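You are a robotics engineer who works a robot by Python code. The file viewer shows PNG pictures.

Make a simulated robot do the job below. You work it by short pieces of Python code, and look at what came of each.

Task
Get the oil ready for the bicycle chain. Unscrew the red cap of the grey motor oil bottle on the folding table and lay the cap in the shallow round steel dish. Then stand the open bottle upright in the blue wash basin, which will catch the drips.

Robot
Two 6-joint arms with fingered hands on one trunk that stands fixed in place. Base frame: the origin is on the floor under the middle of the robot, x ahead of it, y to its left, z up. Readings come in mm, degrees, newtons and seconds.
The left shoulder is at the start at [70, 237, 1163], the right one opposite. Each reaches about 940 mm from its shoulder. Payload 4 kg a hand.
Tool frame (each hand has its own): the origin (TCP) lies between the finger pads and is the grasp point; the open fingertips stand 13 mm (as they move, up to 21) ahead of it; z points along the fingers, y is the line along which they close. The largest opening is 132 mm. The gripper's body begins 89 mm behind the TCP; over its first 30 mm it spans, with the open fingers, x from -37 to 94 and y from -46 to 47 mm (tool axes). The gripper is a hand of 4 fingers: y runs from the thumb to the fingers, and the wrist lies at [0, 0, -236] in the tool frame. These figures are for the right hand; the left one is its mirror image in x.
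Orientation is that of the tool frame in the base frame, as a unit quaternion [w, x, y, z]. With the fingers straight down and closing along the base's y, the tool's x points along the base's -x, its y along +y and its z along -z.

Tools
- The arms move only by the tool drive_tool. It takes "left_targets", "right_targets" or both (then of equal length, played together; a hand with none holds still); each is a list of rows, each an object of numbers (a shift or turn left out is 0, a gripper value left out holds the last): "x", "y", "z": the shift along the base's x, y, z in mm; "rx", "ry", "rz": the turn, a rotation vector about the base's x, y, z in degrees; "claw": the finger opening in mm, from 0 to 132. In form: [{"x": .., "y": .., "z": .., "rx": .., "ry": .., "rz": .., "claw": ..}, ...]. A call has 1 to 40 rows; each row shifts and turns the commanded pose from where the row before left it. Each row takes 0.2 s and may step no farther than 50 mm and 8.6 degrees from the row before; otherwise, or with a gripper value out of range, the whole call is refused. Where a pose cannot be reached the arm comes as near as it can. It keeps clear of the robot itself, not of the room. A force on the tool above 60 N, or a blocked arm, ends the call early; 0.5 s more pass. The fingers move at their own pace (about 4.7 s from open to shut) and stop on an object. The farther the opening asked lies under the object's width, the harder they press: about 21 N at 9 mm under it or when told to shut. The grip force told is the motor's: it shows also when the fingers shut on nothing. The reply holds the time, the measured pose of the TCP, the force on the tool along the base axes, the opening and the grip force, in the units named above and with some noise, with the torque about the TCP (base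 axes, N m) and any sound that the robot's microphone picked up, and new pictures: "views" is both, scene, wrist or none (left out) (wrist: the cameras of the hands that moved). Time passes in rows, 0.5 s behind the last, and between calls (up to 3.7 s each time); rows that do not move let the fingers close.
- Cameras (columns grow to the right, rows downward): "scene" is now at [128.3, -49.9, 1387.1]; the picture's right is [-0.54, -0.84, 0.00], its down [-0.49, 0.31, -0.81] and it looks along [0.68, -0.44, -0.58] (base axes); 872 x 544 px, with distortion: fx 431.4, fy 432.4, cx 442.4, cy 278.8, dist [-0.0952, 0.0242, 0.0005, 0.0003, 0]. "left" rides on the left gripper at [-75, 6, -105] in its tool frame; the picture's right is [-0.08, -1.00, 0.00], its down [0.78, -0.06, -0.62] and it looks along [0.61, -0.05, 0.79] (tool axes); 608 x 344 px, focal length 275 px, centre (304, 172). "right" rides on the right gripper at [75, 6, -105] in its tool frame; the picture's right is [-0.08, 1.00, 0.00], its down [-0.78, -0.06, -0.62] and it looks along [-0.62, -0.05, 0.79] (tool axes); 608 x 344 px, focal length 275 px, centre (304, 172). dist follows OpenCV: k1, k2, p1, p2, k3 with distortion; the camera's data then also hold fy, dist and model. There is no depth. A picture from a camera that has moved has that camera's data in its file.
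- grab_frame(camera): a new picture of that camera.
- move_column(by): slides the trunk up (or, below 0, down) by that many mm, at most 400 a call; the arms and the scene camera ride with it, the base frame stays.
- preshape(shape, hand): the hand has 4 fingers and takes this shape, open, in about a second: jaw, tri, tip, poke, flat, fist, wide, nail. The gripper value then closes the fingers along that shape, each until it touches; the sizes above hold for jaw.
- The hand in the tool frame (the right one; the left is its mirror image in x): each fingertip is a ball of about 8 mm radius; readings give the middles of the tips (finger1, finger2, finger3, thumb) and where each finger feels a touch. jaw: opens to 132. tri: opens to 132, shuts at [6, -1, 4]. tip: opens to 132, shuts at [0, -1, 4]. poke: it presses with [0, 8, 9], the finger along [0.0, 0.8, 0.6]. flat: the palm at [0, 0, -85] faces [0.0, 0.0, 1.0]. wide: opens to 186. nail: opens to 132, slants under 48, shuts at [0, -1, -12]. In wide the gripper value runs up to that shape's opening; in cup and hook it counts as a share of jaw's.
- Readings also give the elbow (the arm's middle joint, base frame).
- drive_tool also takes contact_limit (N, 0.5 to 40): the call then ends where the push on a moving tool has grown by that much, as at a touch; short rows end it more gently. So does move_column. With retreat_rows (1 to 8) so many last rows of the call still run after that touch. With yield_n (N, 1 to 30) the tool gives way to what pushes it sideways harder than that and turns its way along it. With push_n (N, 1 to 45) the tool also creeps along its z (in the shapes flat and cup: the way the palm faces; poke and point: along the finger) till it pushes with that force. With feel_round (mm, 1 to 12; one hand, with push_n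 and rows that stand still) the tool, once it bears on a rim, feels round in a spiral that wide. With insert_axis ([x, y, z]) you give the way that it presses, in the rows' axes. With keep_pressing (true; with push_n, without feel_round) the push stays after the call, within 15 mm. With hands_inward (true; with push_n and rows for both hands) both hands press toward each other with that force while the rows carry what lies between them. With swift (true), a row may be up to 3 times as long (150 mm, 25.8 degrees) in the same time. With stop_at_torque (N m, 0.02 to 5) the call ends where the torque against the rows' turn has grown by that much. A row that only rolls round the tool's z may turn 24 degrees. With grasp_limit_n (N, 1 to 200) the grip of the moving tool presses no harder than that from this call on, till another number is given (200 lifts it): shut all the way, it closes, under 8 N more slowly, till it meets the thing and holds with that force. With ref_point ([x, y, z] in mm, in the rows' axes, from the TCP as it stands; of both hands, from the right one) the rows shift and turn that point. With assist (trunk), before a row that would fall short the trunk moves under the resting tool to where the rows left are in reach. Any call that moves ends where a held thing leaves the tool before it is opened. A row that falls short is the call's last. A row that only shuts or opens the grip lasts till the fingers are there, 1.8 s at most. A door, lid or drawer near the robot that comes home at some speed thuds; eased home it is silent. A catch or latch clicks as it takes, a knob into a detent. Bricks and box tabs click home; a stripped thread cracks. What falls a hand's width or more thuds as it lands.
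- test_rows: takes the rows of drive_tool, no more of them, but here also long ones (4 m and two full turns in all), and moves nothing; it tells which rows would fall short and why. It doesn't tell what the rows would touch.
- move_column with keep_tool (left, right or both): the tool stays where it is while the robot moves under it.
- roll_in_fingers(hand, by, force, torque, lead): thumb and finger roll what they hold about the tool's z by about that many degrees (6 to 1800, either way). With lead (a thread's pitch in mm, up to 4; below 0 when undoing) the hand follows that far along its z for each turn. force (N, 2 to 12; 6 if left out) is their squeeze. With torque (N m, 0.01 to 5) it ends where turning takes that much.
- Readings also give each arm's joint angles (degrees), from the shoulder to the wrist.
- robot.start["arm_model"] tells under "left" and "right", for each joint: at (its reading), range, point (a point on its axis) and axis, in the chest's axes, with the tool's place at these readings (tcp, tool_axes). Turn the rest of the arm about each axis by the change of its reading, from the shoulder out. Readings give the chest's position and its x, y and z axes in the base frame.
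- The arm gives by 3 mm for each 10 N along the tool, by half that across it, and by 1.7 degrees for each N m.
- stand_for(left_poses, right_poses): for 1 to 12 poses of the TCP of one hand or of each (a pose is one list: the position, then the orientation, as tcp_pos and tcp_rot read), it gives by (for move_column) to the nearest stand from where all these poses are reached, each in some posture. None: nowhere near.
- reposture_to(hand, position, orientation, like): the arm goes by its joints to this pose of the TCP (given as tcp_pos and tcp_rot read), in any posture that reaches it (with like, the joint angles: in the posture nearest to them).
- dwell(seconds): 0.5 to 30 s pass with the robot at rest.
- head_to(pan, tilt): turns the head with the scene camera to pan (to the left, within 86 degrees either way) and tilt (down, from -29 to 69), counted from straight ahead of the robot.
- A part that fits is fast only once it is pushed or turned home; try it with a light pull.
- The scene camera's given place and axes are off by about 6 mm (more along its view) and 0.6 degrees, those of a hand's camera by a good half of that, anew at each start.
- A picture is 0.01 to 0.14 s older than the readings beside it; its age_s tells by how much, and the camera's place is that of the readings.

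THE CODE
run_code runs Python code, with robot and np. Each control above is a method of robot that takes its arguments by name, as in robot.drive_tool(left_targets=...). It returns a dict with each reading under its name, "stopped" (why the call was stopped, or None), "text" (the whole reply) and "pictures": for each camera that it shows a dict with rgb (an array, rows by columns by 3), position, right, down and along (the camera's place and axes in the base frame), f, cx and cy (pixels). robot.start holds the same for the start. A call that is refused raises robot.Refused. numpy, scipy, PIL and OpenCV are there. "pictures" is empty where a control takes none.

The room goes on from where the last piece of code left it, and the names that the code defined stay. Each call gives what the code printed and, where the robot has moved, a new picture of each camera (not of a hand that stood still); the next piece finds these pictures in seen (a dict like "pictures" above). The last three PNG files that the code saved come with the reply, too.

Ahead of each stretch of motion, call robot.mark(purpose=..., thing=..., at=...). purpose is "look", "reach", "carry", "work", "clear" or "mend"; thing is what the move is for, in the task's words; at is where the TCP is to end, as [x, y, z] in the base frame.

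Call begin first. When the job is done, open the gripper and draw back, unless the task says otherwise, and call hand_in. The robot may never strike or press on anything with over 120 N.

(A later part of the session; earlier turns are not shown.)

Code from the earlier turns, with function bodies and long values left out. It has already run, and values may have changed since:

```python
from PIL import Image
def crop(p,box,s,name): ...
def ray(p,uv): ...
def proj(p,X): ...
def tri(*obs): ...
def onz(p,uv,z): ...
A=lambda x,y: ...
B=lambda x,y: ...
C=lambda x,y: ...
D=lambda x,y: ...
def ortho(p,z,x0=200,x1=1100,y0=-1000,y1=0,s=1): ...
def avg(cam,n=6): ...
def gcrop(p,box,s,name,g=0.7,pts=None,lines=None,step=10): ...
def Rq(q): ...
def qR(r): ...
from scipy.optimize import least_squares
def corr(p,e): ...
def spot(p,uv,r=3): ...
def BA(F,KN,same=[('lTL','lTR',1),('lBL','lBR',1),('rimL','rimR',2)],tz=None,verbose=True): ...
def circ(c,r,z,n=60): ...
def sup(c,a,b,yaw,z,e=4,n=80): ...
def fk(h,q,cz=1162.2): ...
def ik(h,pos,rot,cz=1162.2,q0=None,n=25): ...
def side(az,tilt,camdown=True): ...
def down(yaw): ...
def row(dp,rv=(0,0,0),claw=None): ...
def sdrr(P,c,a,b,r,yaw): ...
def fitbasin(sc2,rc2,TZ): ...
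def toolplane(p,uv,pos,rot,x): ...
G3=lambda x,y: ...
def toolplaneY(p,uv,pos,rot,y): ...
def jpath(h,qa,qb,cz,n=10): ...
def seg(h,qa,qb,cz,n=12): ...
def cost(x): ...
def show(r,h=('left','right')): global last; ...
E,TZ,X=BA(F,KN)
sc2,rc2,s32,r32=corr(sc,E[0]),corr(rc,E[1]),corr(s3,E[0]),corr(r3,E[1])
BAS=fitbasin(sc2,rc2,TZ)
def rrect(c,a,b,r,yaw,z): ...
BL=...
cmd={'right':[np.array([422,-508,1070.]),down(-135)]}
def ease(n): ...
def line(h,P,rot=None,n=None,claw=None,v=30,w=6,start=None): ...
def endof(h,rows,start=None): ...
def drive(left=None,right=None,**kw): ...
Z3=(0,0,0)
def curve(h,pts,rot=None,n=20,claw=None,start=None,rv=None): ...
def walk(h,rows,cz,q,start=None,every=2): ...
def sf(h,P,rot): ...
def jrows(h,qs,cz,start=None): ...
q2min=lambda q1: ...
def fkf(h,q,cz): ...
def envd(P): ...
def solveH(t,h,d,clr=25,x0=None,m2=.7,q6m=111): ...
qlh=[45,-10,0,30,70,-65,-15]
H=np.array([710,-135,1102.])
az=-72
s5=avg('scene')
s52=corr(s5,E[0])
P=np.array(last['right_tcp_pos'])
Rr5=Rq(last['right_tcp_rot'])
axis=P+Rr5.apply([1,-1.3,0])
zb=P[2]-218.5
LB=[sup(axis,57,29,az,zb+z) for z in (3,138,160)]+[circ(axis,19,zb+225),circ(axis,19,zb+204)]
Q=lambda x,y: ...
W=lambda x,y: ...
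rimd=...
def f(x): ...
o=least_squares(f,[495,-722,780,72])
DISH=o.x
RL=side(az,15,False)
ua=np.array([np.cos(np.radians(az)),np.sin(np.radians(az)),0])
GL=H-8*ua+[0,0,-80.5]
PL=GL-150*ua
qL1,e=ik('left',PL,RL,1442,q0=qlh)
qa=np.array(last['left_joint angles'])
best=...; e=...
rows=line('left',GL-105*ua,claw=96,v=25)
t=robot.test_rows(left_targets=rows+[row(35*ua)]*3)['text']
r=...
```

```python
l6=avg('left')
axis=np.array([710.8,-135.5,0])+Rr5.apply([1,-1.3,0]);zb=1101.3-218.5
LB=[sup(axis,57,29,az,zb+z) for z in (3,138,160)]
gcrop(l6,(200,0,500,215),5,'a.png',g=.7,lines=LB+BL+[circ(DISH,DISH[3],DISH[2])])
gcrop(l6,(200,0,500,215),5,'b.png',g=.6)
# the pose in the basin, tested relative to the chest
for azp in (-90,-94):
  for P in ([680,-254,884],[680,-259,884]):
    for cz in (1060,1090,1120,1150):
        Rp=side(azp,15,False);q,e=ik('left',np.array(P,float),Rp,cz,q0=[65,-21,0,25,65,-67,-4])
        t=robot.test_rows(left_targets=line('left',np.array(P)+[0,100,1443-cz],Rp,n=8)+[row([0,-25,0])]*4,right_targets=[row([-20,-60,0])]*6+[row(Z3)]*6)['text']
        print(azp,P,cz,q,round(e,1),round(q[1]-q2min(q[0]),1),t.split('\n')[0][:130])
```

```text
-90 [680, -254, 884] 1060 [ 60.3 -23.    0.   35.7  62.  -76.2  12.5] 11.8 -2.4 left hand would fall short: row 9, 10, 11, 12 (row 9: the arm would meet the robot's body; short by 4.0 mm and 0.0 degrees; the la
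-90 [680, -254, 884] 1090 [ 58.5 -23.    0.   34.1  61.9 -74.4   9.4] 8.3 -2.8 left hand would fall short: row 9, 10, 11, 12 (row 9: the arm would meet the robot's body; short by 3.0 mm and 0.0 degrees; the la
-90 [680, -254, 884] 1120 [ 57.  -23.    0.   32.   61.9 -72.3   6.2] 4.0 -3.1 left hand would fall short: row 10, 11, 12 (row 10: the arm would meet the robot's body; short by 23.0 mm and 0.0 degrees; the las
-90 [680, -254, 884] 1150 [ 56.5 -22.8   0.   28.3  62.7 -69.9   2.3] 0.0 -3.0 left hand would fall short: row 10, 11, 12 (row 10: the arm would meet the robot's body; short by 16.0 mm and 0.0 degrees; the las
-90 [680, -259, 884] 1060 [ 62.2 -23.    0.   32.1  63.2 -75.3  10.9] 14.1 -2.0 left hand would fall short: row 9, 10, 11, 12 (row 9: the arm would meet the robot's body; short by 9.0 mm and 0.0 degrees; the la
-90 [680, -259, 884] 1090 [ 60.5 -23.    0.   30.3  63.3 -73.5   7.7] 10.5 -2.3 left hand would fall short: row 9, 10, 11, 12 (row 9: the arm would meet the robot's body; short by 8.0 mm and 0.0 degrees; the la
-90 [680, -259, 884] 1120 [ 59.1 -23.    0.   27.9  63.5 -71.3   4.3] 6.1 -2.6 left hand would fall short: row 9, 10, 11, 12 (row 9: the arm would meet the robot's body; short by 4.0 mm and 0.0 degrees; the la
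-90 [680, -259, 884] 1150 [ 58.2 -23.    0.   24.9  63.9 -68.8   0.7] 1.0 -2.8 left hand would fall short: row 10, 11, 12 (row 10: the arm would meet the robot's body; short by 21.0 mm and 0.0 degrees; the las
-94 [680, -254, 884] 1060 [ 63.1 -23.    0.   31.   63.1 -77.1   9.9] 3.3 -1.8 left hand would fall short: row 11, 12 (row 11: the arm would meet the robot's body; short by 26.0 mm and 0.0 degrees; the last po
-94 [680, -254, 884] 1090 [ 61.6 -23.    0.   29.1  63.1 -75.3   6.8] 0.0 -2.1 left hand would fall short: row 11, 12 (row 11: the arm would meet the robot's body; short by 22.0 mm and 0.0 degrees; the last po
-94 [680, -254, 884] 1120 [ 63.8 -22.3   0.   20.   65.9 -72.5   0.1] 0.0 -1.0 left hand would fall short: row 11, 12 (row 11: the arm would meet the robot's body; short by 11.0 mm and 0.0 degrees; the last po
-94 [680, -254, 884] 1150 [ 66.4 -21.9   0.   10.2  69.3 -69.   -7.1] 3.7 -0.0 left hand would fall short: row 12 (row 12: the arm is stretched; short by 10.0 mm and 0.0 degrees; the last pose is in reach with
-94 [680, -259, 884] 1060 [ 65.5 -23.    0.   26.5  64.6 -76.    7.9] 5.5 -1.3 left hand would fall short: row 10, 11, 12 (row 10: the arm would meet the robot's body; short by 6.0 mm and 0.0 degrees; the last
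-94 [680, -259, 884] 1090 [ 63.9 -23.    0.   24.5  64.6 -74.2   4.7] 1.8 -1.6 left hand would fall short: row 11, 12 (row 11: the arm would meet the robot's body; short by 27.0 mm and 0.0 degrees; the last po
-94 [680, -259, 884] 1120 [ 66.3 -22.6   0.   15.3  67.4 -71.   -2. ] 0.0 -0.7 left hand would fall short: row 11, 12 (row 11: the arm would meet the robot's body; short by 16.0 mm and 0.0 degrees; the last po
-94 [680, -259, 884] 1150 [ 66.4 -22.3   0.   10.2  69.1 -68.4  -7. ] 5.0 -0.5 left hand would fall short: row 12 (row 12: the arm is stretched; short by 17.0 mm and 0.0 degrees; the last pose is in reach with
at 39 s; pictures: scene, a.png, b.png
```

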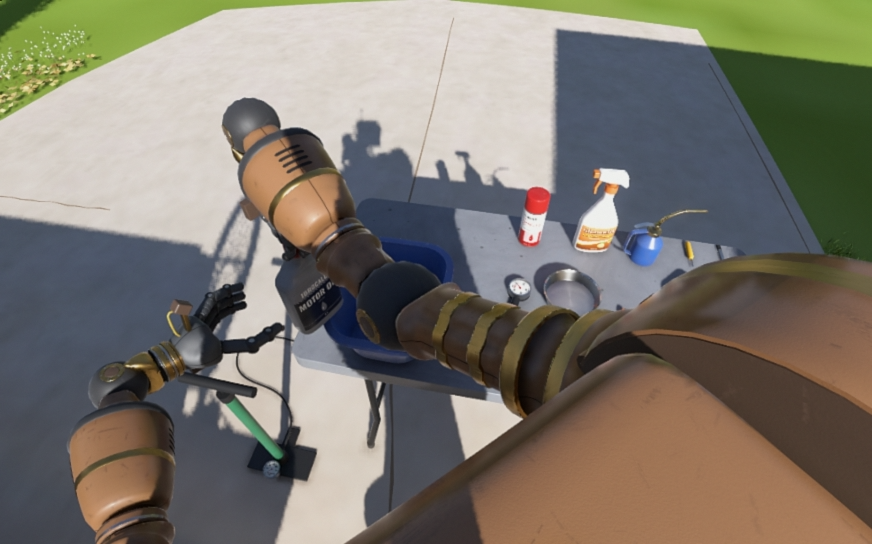

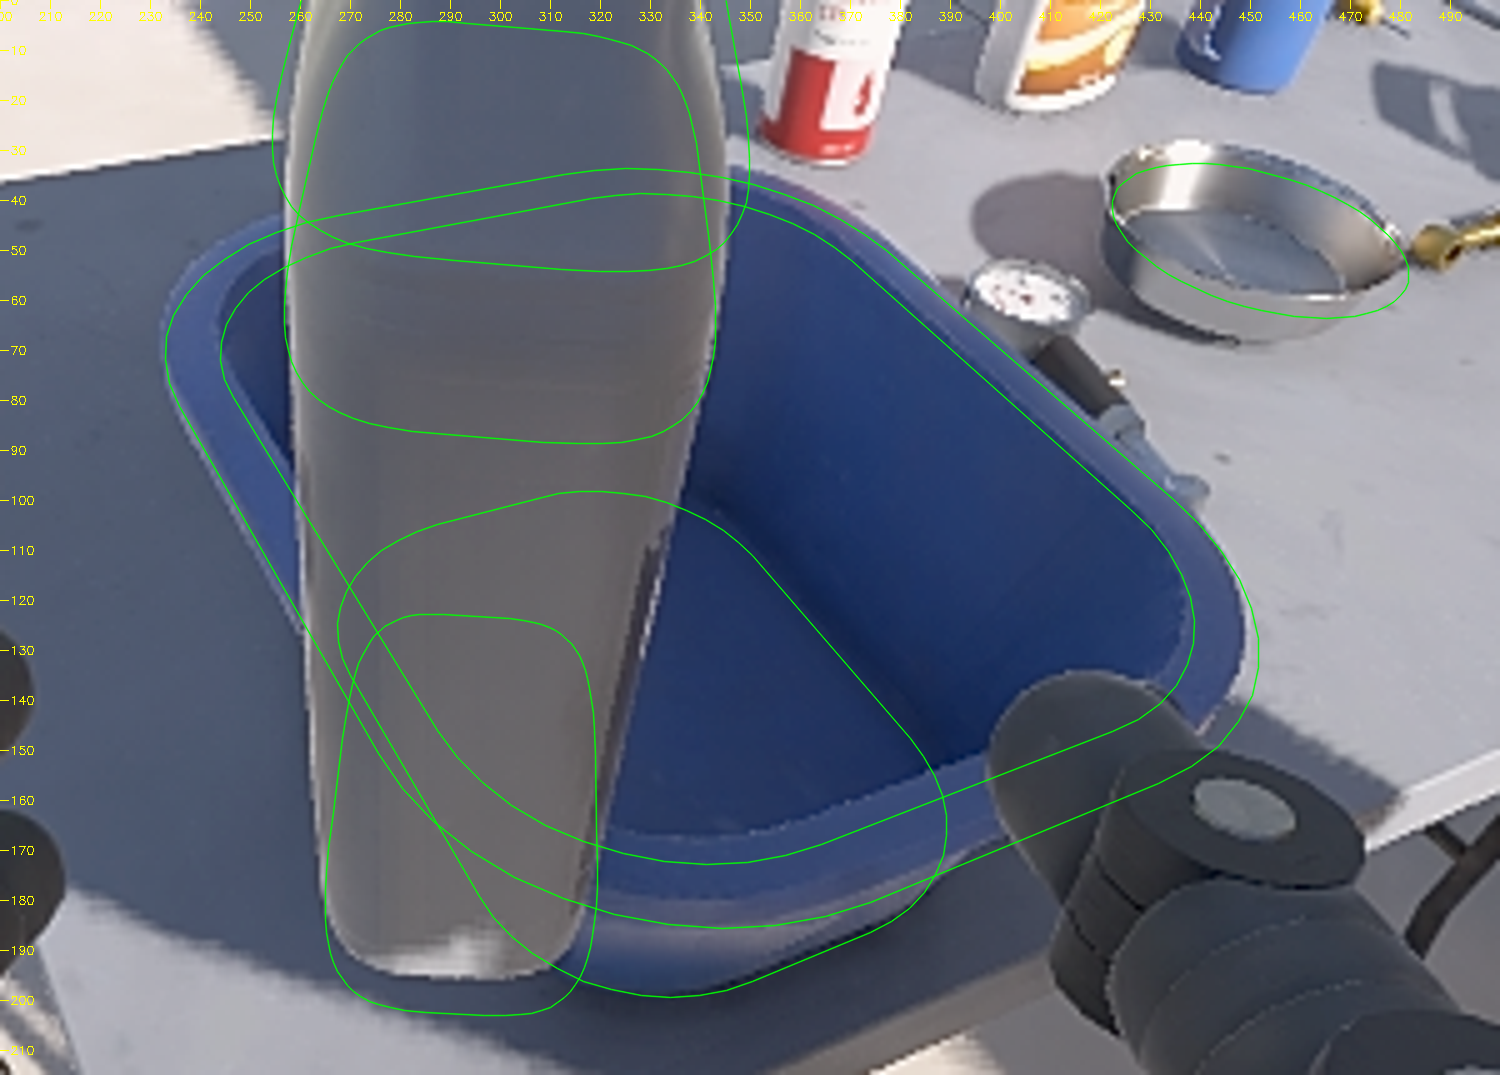

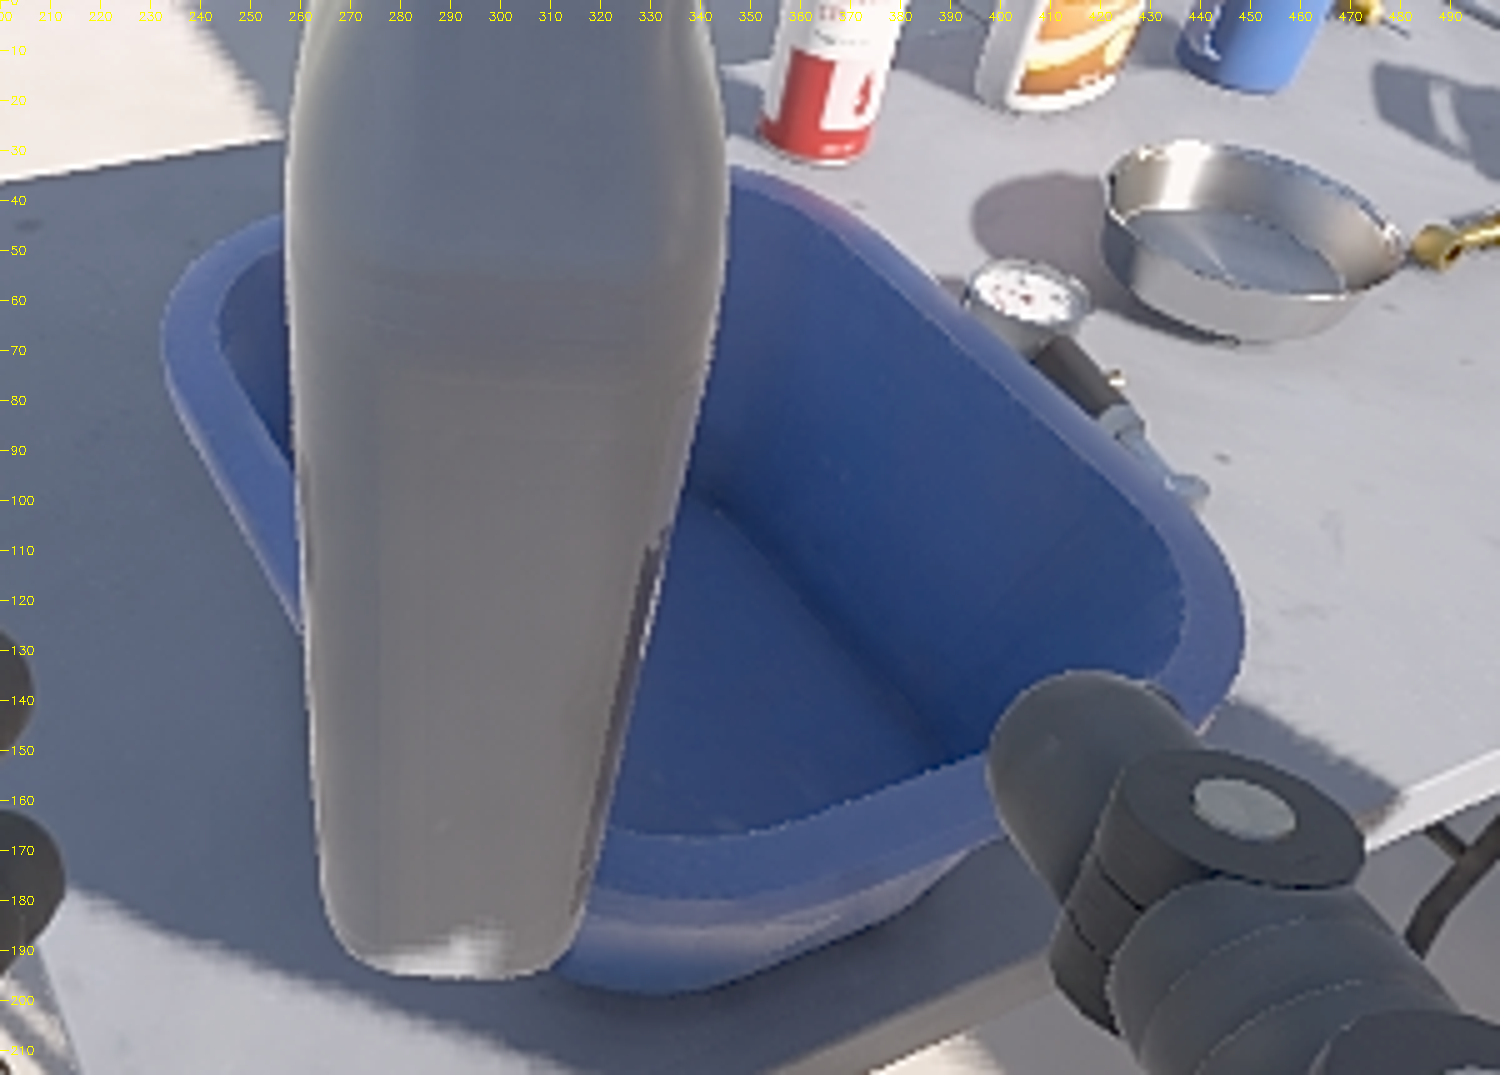

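```python
def basin_clear(P):
    # distance of points to the basin's wall and rim (cross-section in offset-from-inner-rim and height)
    s=sdrr(P,BAS[:2],*BAS[7:10],BAS[2]);z=P[:,2];Pz=np.c_[s,z];out=[]
    for a,b in (((-26,TZ+4),(0,BAS[3])),((0,BAS[3]),(19,BAS[3])),((19,BAS[3]),(19,BAS[3]-8))):
        a,b=np.array(a),np.array(b);t=np.clip((Pz-a)@(b-a)/((b-a)@(b-a)),0,1);out.append(np.linalg.norm(Pz-a-t[:,None]*(b-a),axis=1))
    return np.min(out,0)
fing=np.vstack([np.linspace(a,b,6) for a,b in (([23,37,5],[23,50,-15]),([23,50,-15],[23,57,-48]),([23,57,-48],[23,30,-90]))])
palm=np.array([[37*np.cos(a),46*np.sin(a),z] for a in np.linspace(-1.2,1.2,9) for z in range(-89,-140,-5)])
blk=np.array([[x,y,z] for x in (37,45,55) for y in (-8,8) for z in (-125,-140,-157)])
def placeinfo(P,Rp,azp,d):
    c=np.array(P)+d*np.array([np.cos(np.radians(azp)),np.sin(np.radians(azp)),0])
    return [round(v,1) for v in (float(-sdrr(sup(c,57,29,azp,0),BAS[:2],*BAS[10:13],BAS[2]).max()),float(basin_clear(P+Rp.apply(fing)).min()-10.5),float(basin_clear(P+Rp.apply(palm)).min()),float(basin_clear(P+Rp.apply(blk)).min()))]
for t_,h_,d_ in ((15,138,8),(12,141,10)):
  print('---',t_,h_,d_)
  for q1,q2,q4 in ((70,-22.2,22),(74,-22.5,22),(78,-22.5,22),(74,-22.5,26)):
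    for azp in (-94,-98,-102):
        w=fk('left',[q1,q2,0,q4,0,0,0],0)[2][5];Rp=side(azp,t_,False);P=w+236.3*Rp.apply([0,0,1]);cz=TZ+4+h_-P[2];P[2]+=cz
        t=robot.test_rows(left_targets=line('left',np.array(P)+[0,100,1443-cz],Rp,n=8)+[row([0,-25,0])]*4,right_targets=[row([-20,-60,0])]*6+[row(Z3)]*6)['text']
        print((q1,q2,q4),azp,P,round(cz),'floor,finger,palm,block',placeinfo(P,Rp,azp,d_),[l[:110] for l in t.split('\n') if l.startswith(('left hand','every'))])
```

```text
--- 15 138 8
(70, -22.2, 22) -94 [ 697.1 -251.2  883.6] 1039 floor,finger,palm,block [5.6, 3.6, 10.4, 18.7] []
(70, -22.2, 22) -98 [ 681.2 -249.5  883.6] 1039 floor,finger,palm,block [11.8, 9.0, 10.5, 19.2] []
(70, -22.2, 22) -102 [ 665.5 -246.8  883.6] 1039 floor,finger,palm,block [5.0, 13.0, 10.4, 18.7] []
(74, -22.5, 22) -94 [ 700.8 -254.5  883.6] 994 floor,finger,palm,block [5.6, 3.5, 10.6, 16.0] []
(74, -22.5, 22) -98 [ 685.  -252.9  883.6] 994 floor,finger,palm,block [13.4, 8.9, 11.1, 16.3] []
(74, -22.5, 22) -102 [ 669.3 -250.1  883.6] 994 floor,finger,palm,block [9.5, 13.2, 11.1, 16.2] []
(78, -22.5, 22) -94 [ 702.7 -254.5  883.6] 949 floor,finger,palm,block [4.3, 3.1, 10.5, 16.4] []
(78, -22.5, 22) -98 [ 686.8 -252.9  883.6] 949 floor,finger,palm,block [12.4, 8.2, 11.0, 16.5] []
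(78, -22.5, 22) -102 [ 671.2 -250.1  883.6] 949 floor,finger,palm,block [10.1, 12.6, 11.0, 16.6] []
(74, -22.5, 26) -94 [ 700.2 -251.6  883.6] 970 floor,finger,palm,block [3.9, 3.1, 10.4, 18.8] []
(74, -22.5, 26) -98 [ 684.4 -249.9  883.6] 970 floor,finger,palm,block [11.1, 7.9, 10.5, 19.2] []
(74, -22.5, 26) -102 [ 668.7 -247.2  883.6] 970 floor,finger,palm,block [6.5, 12.4, 10.4, 18.9] []
--- 12 141 10
(70, -22.2, 22) -94 [ 696.9 -254.1  886.6] 1030 floor,finger,palm,block [9.5, 4.9, 9.3, 14.4] []
(70, -22.2, 22) -98 [ 680.8 -252.4  886.6] 1030 floor,finger,palm,block [16.4, 9.8, 9.4, 14.9] []
(70, -22.2, 22) -102 [ 664.9 -249.6  886.6] 1030 floor,finger,palm,block [8.8, 12.4, 9.4, 14.4] []
(74, -22.5, 22) -94 [ 700.6 -257.4  886.6] 985 floor,finger,palm,block [9.3, 4.8, 9.5, 11.7] []
(74, -22.5, 22) -98 [ 684.6 -255.7  886.6] 985 floor,finger,palm,block [17.9, 9.8, 9.9, 12.0] []
(74, -22.5, 22) -102 [ 668.7 -252.9  886.6] 985 floor,finger,palm,block [13.5, 12.6, 9.8, 11.9] []
(78, -22.5, 22) -94 [ 702.5 -257.4  886.6] 940 floor,finger,palm,block [8.0, 4.2, 9.4, 12.1] []
(78, -22.5, 22) -98 [ 686.4 -255.7  886.6] 940 floor,finger,palm,block [16.9, 9.1, 9.7, 12.2] []
(78, -22.5, 22) -102 [ 670.6 -252.9  886.6] 940 floor,finger,palm,block [14.2, 12.4, 9.8, 12.3] []
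(74, -22.5, 26) -94 [ 700.  -254.5  886.6] 961 floor,finger,palm,block [7.6, 4.1, 9.0, 14.5] []
(74, -22.5, 26) -98 [ 684.  -252.8  886.6] 961 floor,finger,palm,block [15.7, 8.9, 9.4, 14.9] []
(74, -22.5, 26) -102 [ 668.1 -250.   886.6] 961 floor,finger,palm,block [10.6, 12.1, 9.4, 14.6] []
at 39 s; pictures: scene
```

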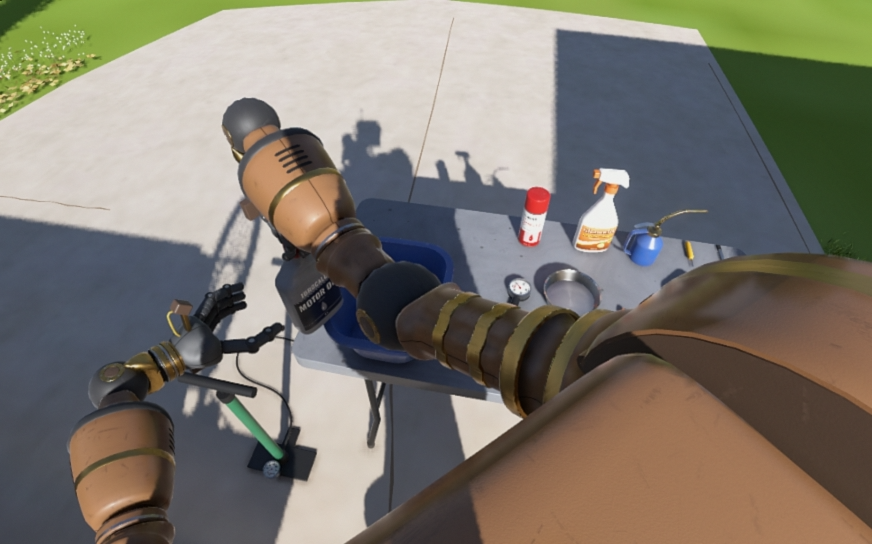

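```python
for q1,q2,q4 in ((67,-21.8,20),(70,-22.2,22),(72,-22.4,21)):
    azp=-98;w=fk('left',[q1,q2,0,q4,0,0,0],0)[2][5];Rp=side(azp,15,False);P=w+236.3*Rp.apply([0,0,1]);cz=TZ+4+138-P[2];P[2]+=cz
    t=robot.test_rows(left_targets=[row(Z3)]*6+line('left',np.array(P)+[0,100,1443-cz],Rp,n=8)+[row([0,-25,0])]*4,right_targets=[row([-20,-60,-10])]*6+[row(Z3)]*12)['text']
    print((q1,q2,q4),P,round(cz),placeinfo(P,Rp,azp,14),t)
```

```text
(67, -21.8, 20) [ 675.3 -246.3  883.6] 1085 [12.8, 10.0, 10.4, 21.4] every row is in reach
left fingertips at the last pose, as now bent (base frame): [[728.0, -265.0, 1262.0], [729.0, -259.0, 1240.0], [730.0, -253.0, 1218.0], [619.0, -242.0, 1240.0]]
right fingertips at the last pose, as now bent (base frame): [[586.0, -520.0, 1037.0], [568.0, -502.0, 1037.0], [578.0, -475.0, 1037.0], [615.0, -487.0, 1039.0]]
(70, -22.2, 22) [ 681.2 -249.5  883.6] 1039 [17.5, 9.0, 10.5, 19.2] every row is in reach
left fingertips at the last pose, as now bent (base frame): [[734.0, -268.0, 1308.0], [735.0, -262.0, 1286.0], [736.0, -256.0, 1264.0], [625.0, -245.0, 1286.0]]
right fingertips at the last pose, as now bent (base frame): [[586.0, -520.0, 1037.0], [568.0, -502.0, 1037.0], [578.0, -475.0, 1037.0], [615.0, -487.0, 1039.0]]
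(72, -22.4, 21) [ 683.  -252.4  883.6] 1023 [19.6, 9.5, 11.1, 16.6] every row is in reach
left fingertips at the last pose, as now bent (base frame): [[736.0, -271.0, 1325.0], [737.0, -265.0, 1303.0], [737.0, -259.0, 1281.0], [627.0, -249.0, 1303.0]]
right fingertips at the last pose, as now bent (base frame): [[586.0, -520.0, 1037.0], [568.0, -502.0, 1037.0], [578.0, -475.0, 1037.0], [615.0, -487.0, 1039.0]]
at 39 s; pictures: scene
```

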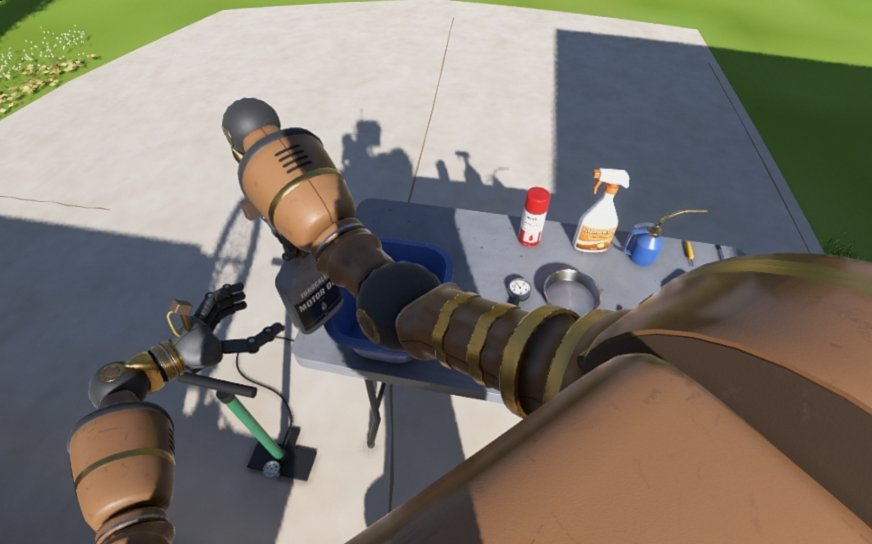

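```python
GL=axis-14*ua+RL.apply([0,.7,0]);GL[2]=zb+138;print(GL)
robot.mark(purpose="reach",thing="body of the motor oil bottle",at=GL.tolist())
rows=line('left',GL,n=7)
for d_,c_ in zip(rows,(96,96,96,90,84,78,74)): d_['claw']=c_
r=drive(left=rows);show(r)
l7=avg('left',3);r7=avg('right',3)
gcrop(l7,(100,0,500,300),3,'a.png',g=.7,lines=LB,pts=np.array(r['left_tcp_pos'])+Rq(r['left_tcp_rot']).apply(r['left_fingertips']),step=20)
gcrop(avg('scene',3),(170,190,370,370),5,'b.png',g=.6)
gcrop(r7,(0,0,608,344),2,'c.png',g=.7,step=50)
```

```text
[ 708.7 -122.5 1020.8]
t 41.0 stopped None cz [2.7, 0.3, 1443.7]
left {'tcp_pos': [709.0, -121.4, 1019.3], 'tcp_rot': [0.492, 0.467, 0.641, -0.357], 'wrist_force': [-0.4, -0.3, -0.2], 'wrist_torque': [0.03, 0.02, 0.0], 'width': 77.2, 'finger_force': 0.0, 'shape': 'jaw', 'fingertips': [[-23.1, 45.0, 4.4], [0.2, 45.0, 4.8], [21.8, 45.2, 5.1], [0.2, -49.3, 3.6]], 'joint angles': [40.4, -12.3, 0.0, 34.4, 71.2, -59.4, -8.2], 'elbow': [318.8, 159.0, 1197.8], "joints allow a turn about the tool's z of": [160.0, -180.0]}
right {'tcp_pos': [711.4, -135.8, 1100.5], 'tcp_rot': [0.001, 0.809, -0.587, 0.001], 'wrist_force': [-0.5, -0.4, -8.2], 'wrist_torque': [0.02, 0.03, 0.02], 'width': 23.7, 'finger_force': 20.7, 'shape': 'jaw', 'fingertips': [[22.7, 10.3, 4.6], [0.4, 23.5, 4.8], [-23.7, 4.6, 4.8], [0.3, -27.1, 3.5]], 'touch': [[18.7, 7.6, 5.2], [-0.2, 17.8, 5.1], [-17.7, 4.1, 5.4], [-0.4, -20.6, 2.3]], 'joint angles': [54.7, -9.9, 0.0, 52.7, -6.1, -107.6, 168.1], 'elbow': [374.2, -174.0, 1264.2]}
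{}
at 41 s; pictures: scene, left, a.png, b.png, c.png
```

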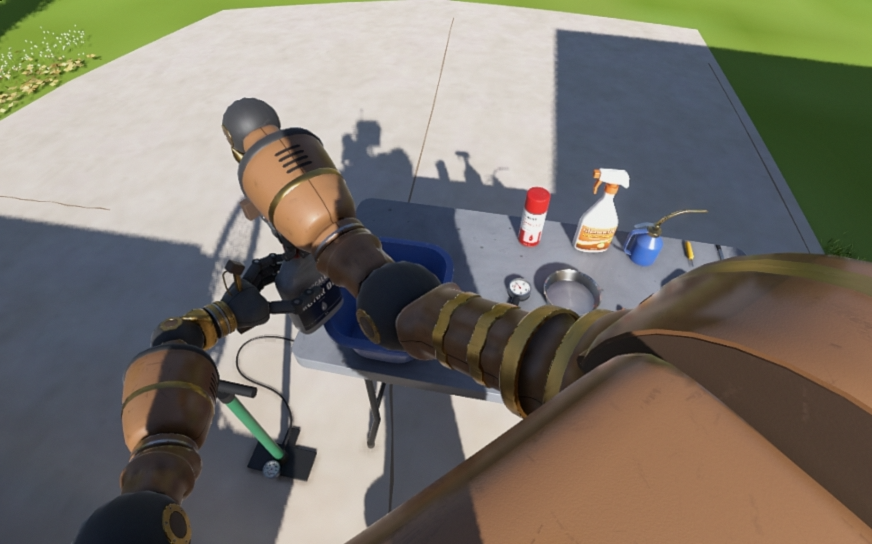

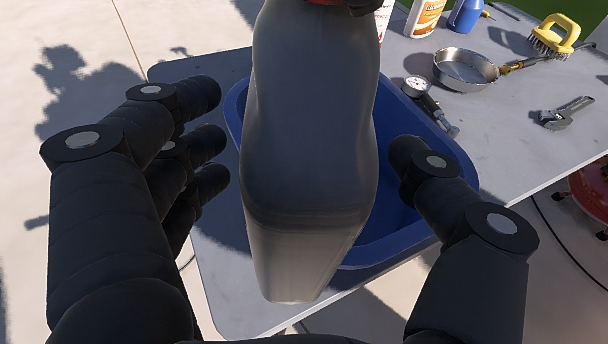

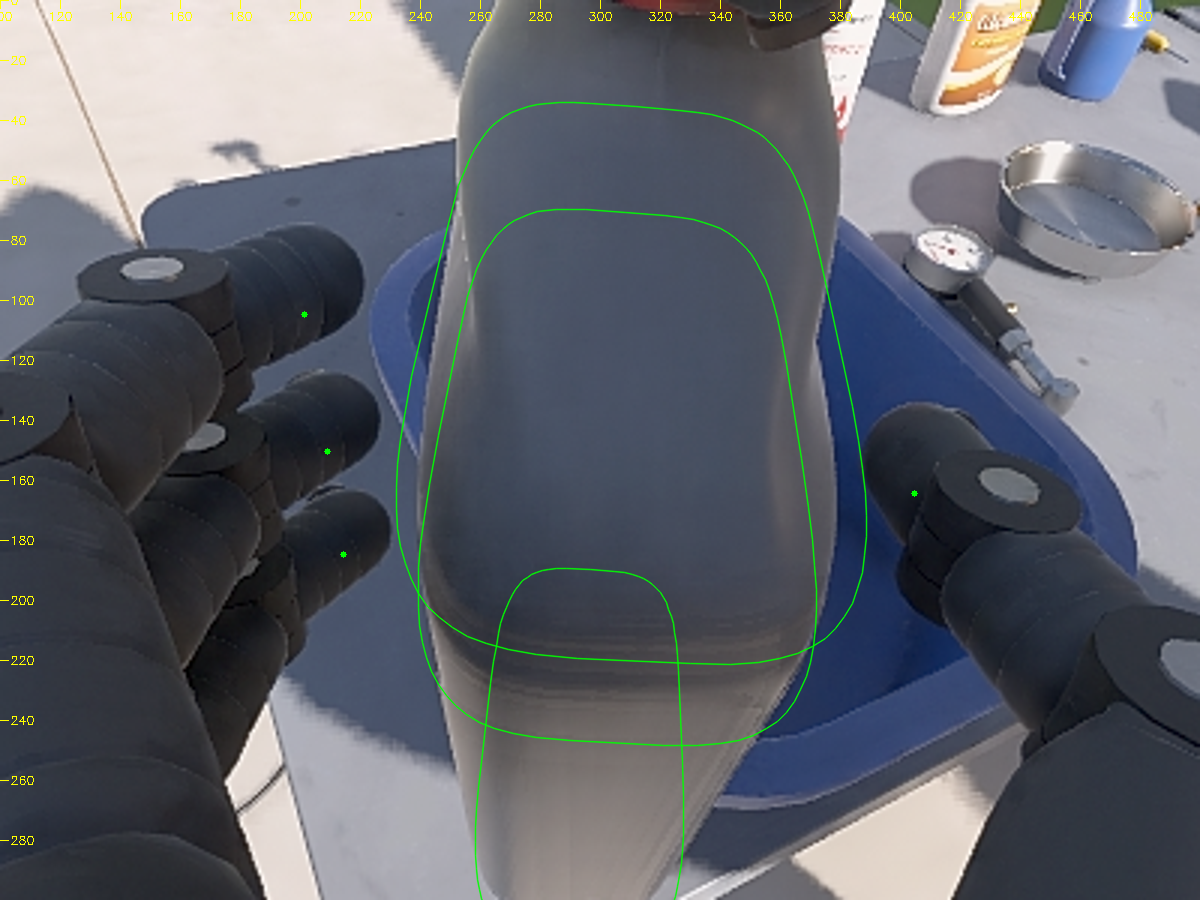

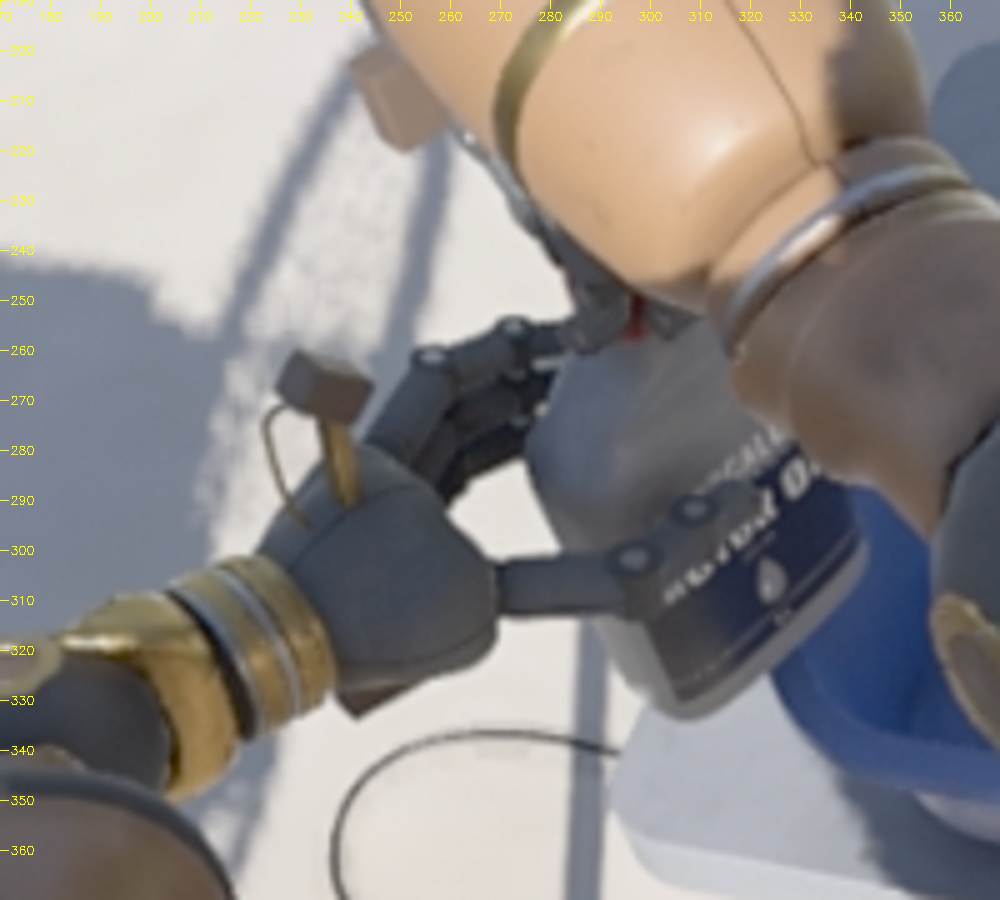

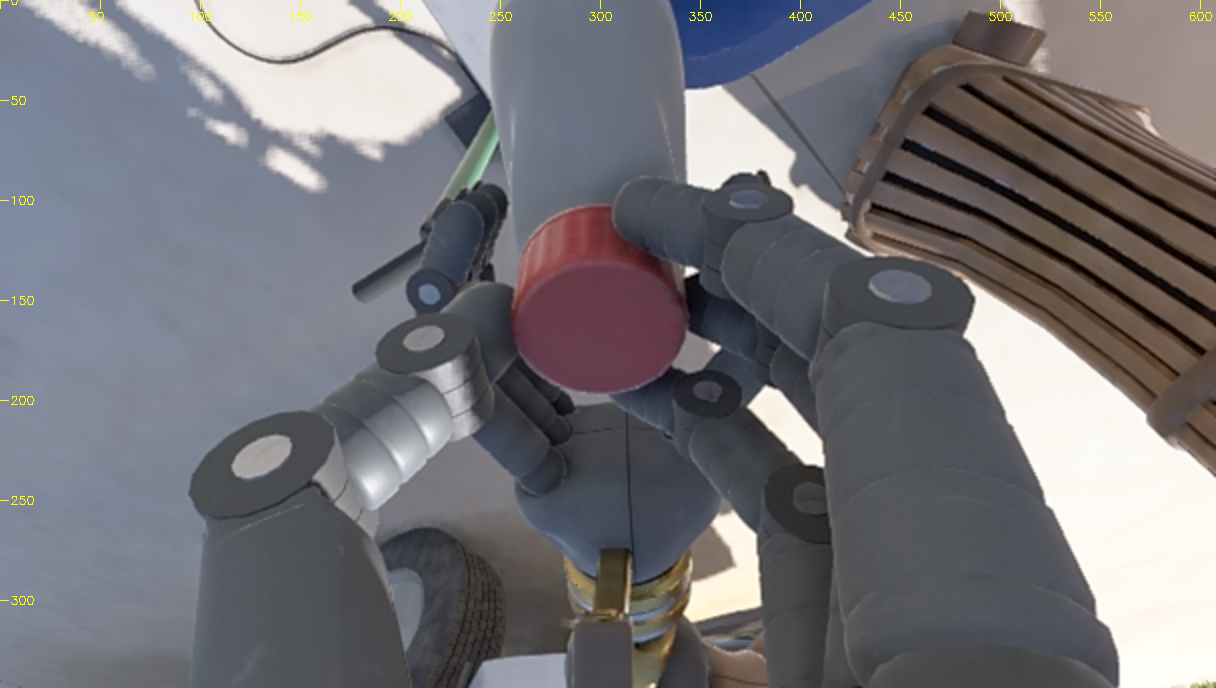

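```python
r=drive(left=[row(Z3,claw=0),row(Z3),row(Z3)]);show(r)
print(robot.test_rows(right_targets=[row([0,0,.2],[0,0,21])]*16+[row([0,0,30])])['text'])
```

```text
t 42.9 stopped None cz [2.4, 0.4, 1443.7]
left {'tcp_pos': [708.9, -121.8, 1019.0], 'tcp_rot': [0.493, 0.466, 0.642, -0.357], 'wrist_force': [0.8, -0.4, -0.7], 'mean force': [0.32, 0.05, 0.04], 'wrist_torque': [-0.04, 0.01, 0.05], 'width': 50.9, 'finger_force': 21.0, 'shape': 'jaw', 'fingertips': [[-23.4, 31.2, 4.3], [-0.2, 33.2, 5.6], [22.5, 32.1, 4.9], [-1.0, -36.3, 3.5]], 'touch': [[-22.1, 25.1, 6.0], [0.1, 27.0, 6.2], [23.5, 26.0, 4.5], [0.2, -30.4, 3.6]], 'joint angles': [40.3, -12.4, 0.0, 34.4, 71.2, -59.2, -8.2], 'elbow': [319.5, 157.4, 1196.0], "joints allow a turn about the tool's z of": [160.0, -180.0]}
right {'tcp_pos': [711.2, -135.6, 1100.9], 'tcp_rot': [0.001, 0.809, -0.587, 0.0], 'wrist_force': [-1.0, -0.3, -6.6], 'mean force': [-0.31, -0.02, -7.47], 'wrist_torque': [0.05, 0.08, -0.04], 'width': 22.8, 'finger_force': 20.5, 'shape': 'jaw', 'fingertips': [[22.7, 10.3, 4.6], [0.4, 23.5, 4.8], [-23.7, 5.7, 7.1], [0.0, -28.6, 2.8]], 'touch': [[19.5, 7.4, 5.0], [-0.6, 16.8, 4.7], [-17.3, 3.2, 6.5], [0.0, -21.7, 3.4]], 'joint angles': [54.7, -9.9, 0.0, 52.7, -6.0, -107.6, 168.2], 'elbow': [376.0, -175.5, 1267.6]}
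{}
every row is in reach
right fingertips at the last pose, as now bent (base frame): [[696.0, -157.0, 1130.0], [687.0, -133.0, 1130.0], [707.0, -112.0, 1129.0], [737.0, -138.0, 1132.0]]
at 43 s; pictures: scene, left
```

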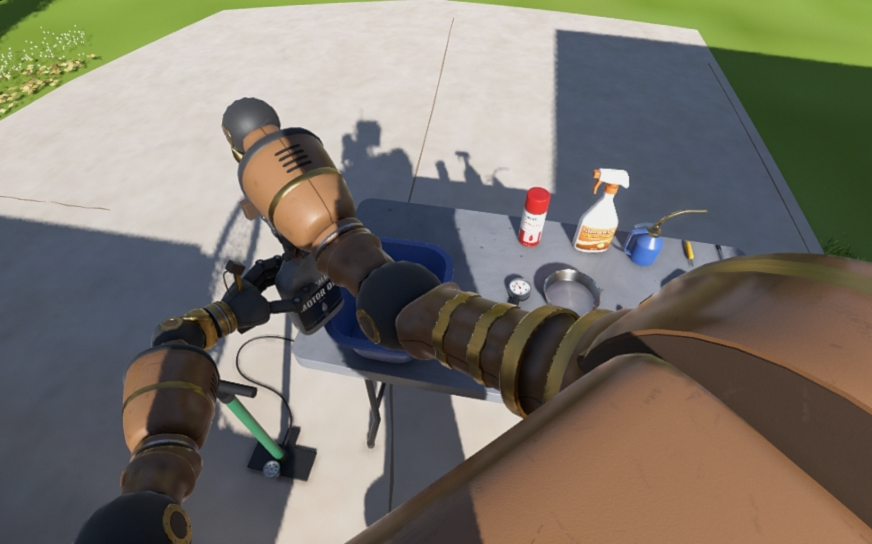

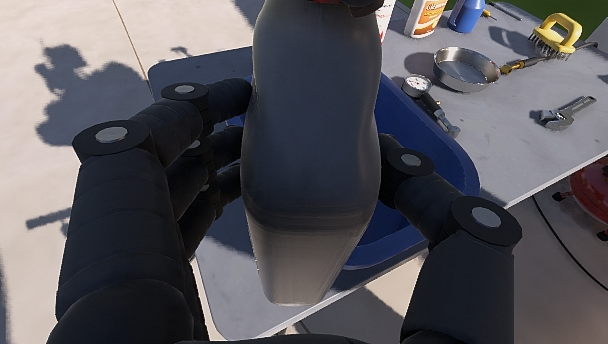

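```python
l8=avg('left',3);r8=avg('right',3)
robot.mark(purpose="work",thing="unscrew the red cap",at=H.tolist())
def refp(): return cmd['right'][1].apply([0.8,-1.8,0]).tolist()
r=drive(right=[row(Z3,[0,0,a]) for a in (4,6,8,8,8,8)],ref_point=refp(),stop_at_torque=1.6);show(r)
l9=avg('left',3);r9=avg('right',3)
g=lambda p:(255*(p['rgb']/255.)**.7).astype(np.uint8)
Image.fromarray(np.vstack([np.hstack([g(l8),g(l9)]),np.hstack([g(r8),g(r9)])])).save('a.png')
```

```text
t 44.5 stopped None cz [2.6, 0.3, 1443.7]
left {'tcp_pos': [709.4, -121.0, 1018.1], 'tcp_rot': [0.492, 0.466, 0.642, -0.358], 'wrist_force': [3.2, 0.3, -0.5], 'wrist_torque': [-0.05, 0.11, 0.06], 'width': 50.9, 'finger_force': 21.3, 'shape': 'jaw', 'fingertips': [[-23.4, 31.2, 4.3], [0.7, 31.7, 5.0], [22.5, 32.1, 4.9], [0.6, -37.1, 3.4]], 'touch': [[-21.9, 25.3, 6.6], [0.2, 27.1, 5.7], [22.7, 25.8, 5.2], [0.4, -29.5, 2.9]], 'joint angles': [40.4, -12.4, 0.0, 34.3, 71.3, -59.2, -8.1], 'elbow': [321.4, 158.7, 1198.7]}
right {'tcp_pos': [711.5, -137.2, 1099.0], 'tcp_rot': [0.003, 0.967, -0.256, 0.0], 'wrist_force': [-2.3, -1.4, -5.6], 'wrist_torque': [0.01, 0.1, -0.06], 'width': 22.6, 'finger_force': 20.7, 'shape': 'jaw', 'fingertips': [[22.7, 10.3, 4.6], [0.4, 23.5, 4.8], [-23.7, 5.7, 7.1], [0.3, -28.1, 3.3]], 'touch': [[18.6, 6.4, 4.8], [0.1, 17.0, 4.6], [-16.9, 3.0, 5.7], [0.4, -19.9, 3.1]], 'joint angles': [55.0, -9.9, 0.0, 52.2, -6.3, -107.5, 125.8], 'elbow': [375.5, -174.1, 1267.4], "joints allow a turn about the tool's z of": [40.0, -290.0]}
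{}
at 44 s; pictures: scene, right, a.png
```

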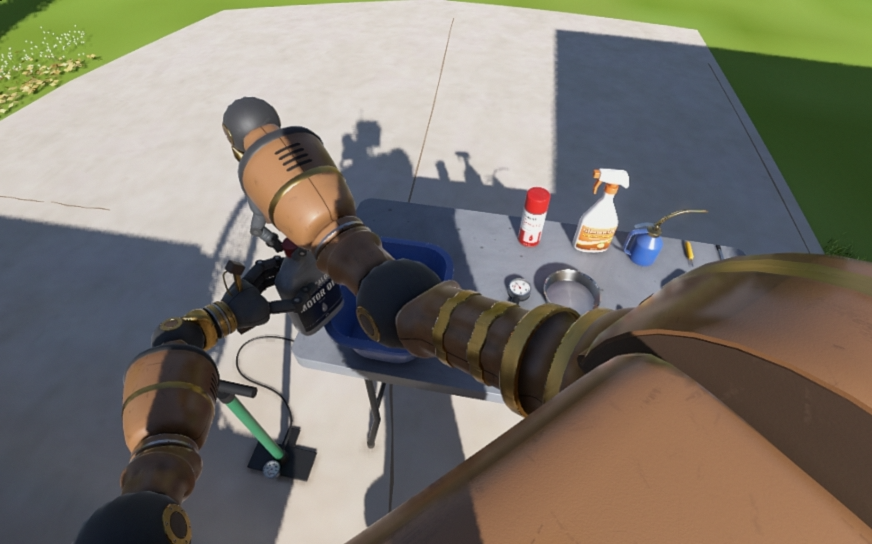

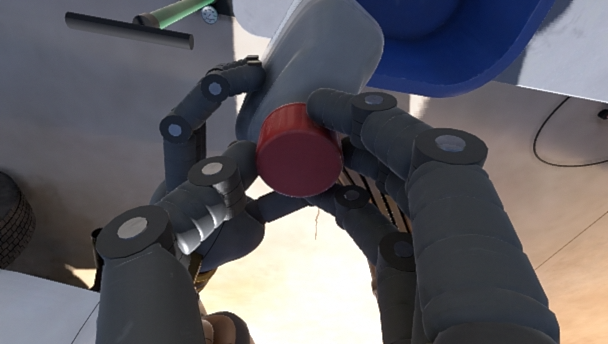

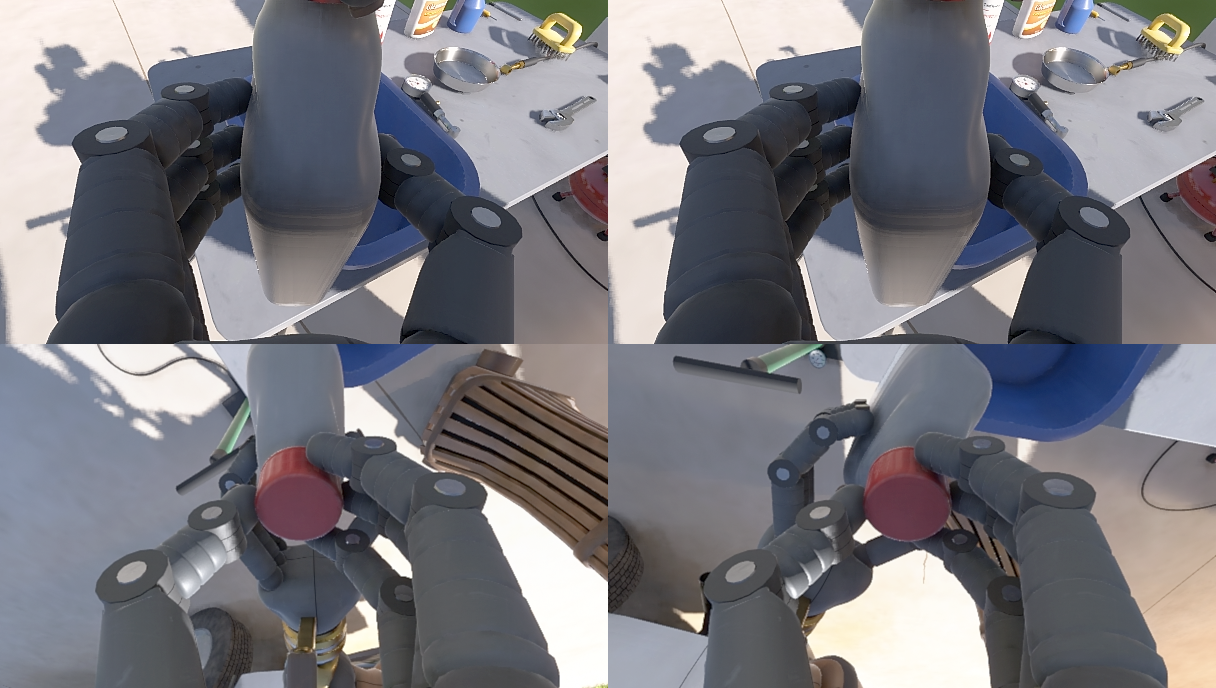

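```python
r=drive(right=[row([0,0,0.06],[0,0,8.4])]*35+[row(Z3)]*3,ref_point=refp(),stop_at_torque=0.6);show(r);print(r['text'].split('\n')[0])
l9=avg('left',3);r9=avg('right',3)
Image.fromarray(np.vstack([np.hstack([g(l8),g(l9)]),np.hstack([g(r8),g(r9)])])).save('a.png')
gcrop(avg('scene',3),(200,190,370,350),5,'b.png',g=.6)
```

```text
t 52.1 stopped None cz [2.5, 0.4, 1443.7]
left {'tcp_pos': [709.1, -120.9, 1017.9], 'tcp_rot': [0.492, 0.468, 0.641, -0.358], 'wrist_force': [0.1, 1.0, -1.2], 'mean force': [-0.2, 0.95, -1.68], 'wrist_torque': [0.07, 0.03, -0.04], 'width': 50.8, 'finger_force': 20.3, 'shape': 'jaw', 'fingertips': [[-23.4, 31.2, 4.3], [0.7, 31.7, 5.0], [22.5, 32.1, 4.9], [0.6, -37.1, 3.4]], 'touch': [[-22.2, 25.0, 6.6], [-0.2, 27.2, 4.9], [23.4, 26.0, 5.2], [-0.3, -29.6, 2.9]], 'joint angles': [40.4, -12.4, 0.0, 34.1, 71.2, -59.2, -8.4], 'elbow': [321.4, 158.7, 1198.7]}
right {'tcp_pos': [709.7, -134.2, 1107.1], 'tcp_rot': [-0.001, -0.672, 0.74, 0.0], 'wrist_force': [-0.3, -1.5, 0.2], 'mean force': [-0.23, -0.63, 0.03], 'wrist_torque': [-0.01, 0.0, -0.03], 'width': 24.7, 'finger_force': 20.6, 'shape': 'jaw', 'fingertips': [[22.7, 10.5, 5.0], [0.4, 23.5, 4.8], [-22.7, 5.2, 5.3], [0.0, -27.7, 3.2]], 'touch': [[18.4, 6.6, 4.7], [0.0, 16.8, 4.3], [-17.4, 4.1, 5.5], [0.2, -20.8, 2.0]], 'joint angles': [55.1, -10.1, 0.0, 53.0, -6.2, -108.3, -168.1], 'elbow': [376.5, -175.1, 1267.3], "joints allow a turn about the tool's z of": [340.0, 0.0]}
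{}
time: 52.1
at 52 s; pictures: scene, right, a.png, b.png
```

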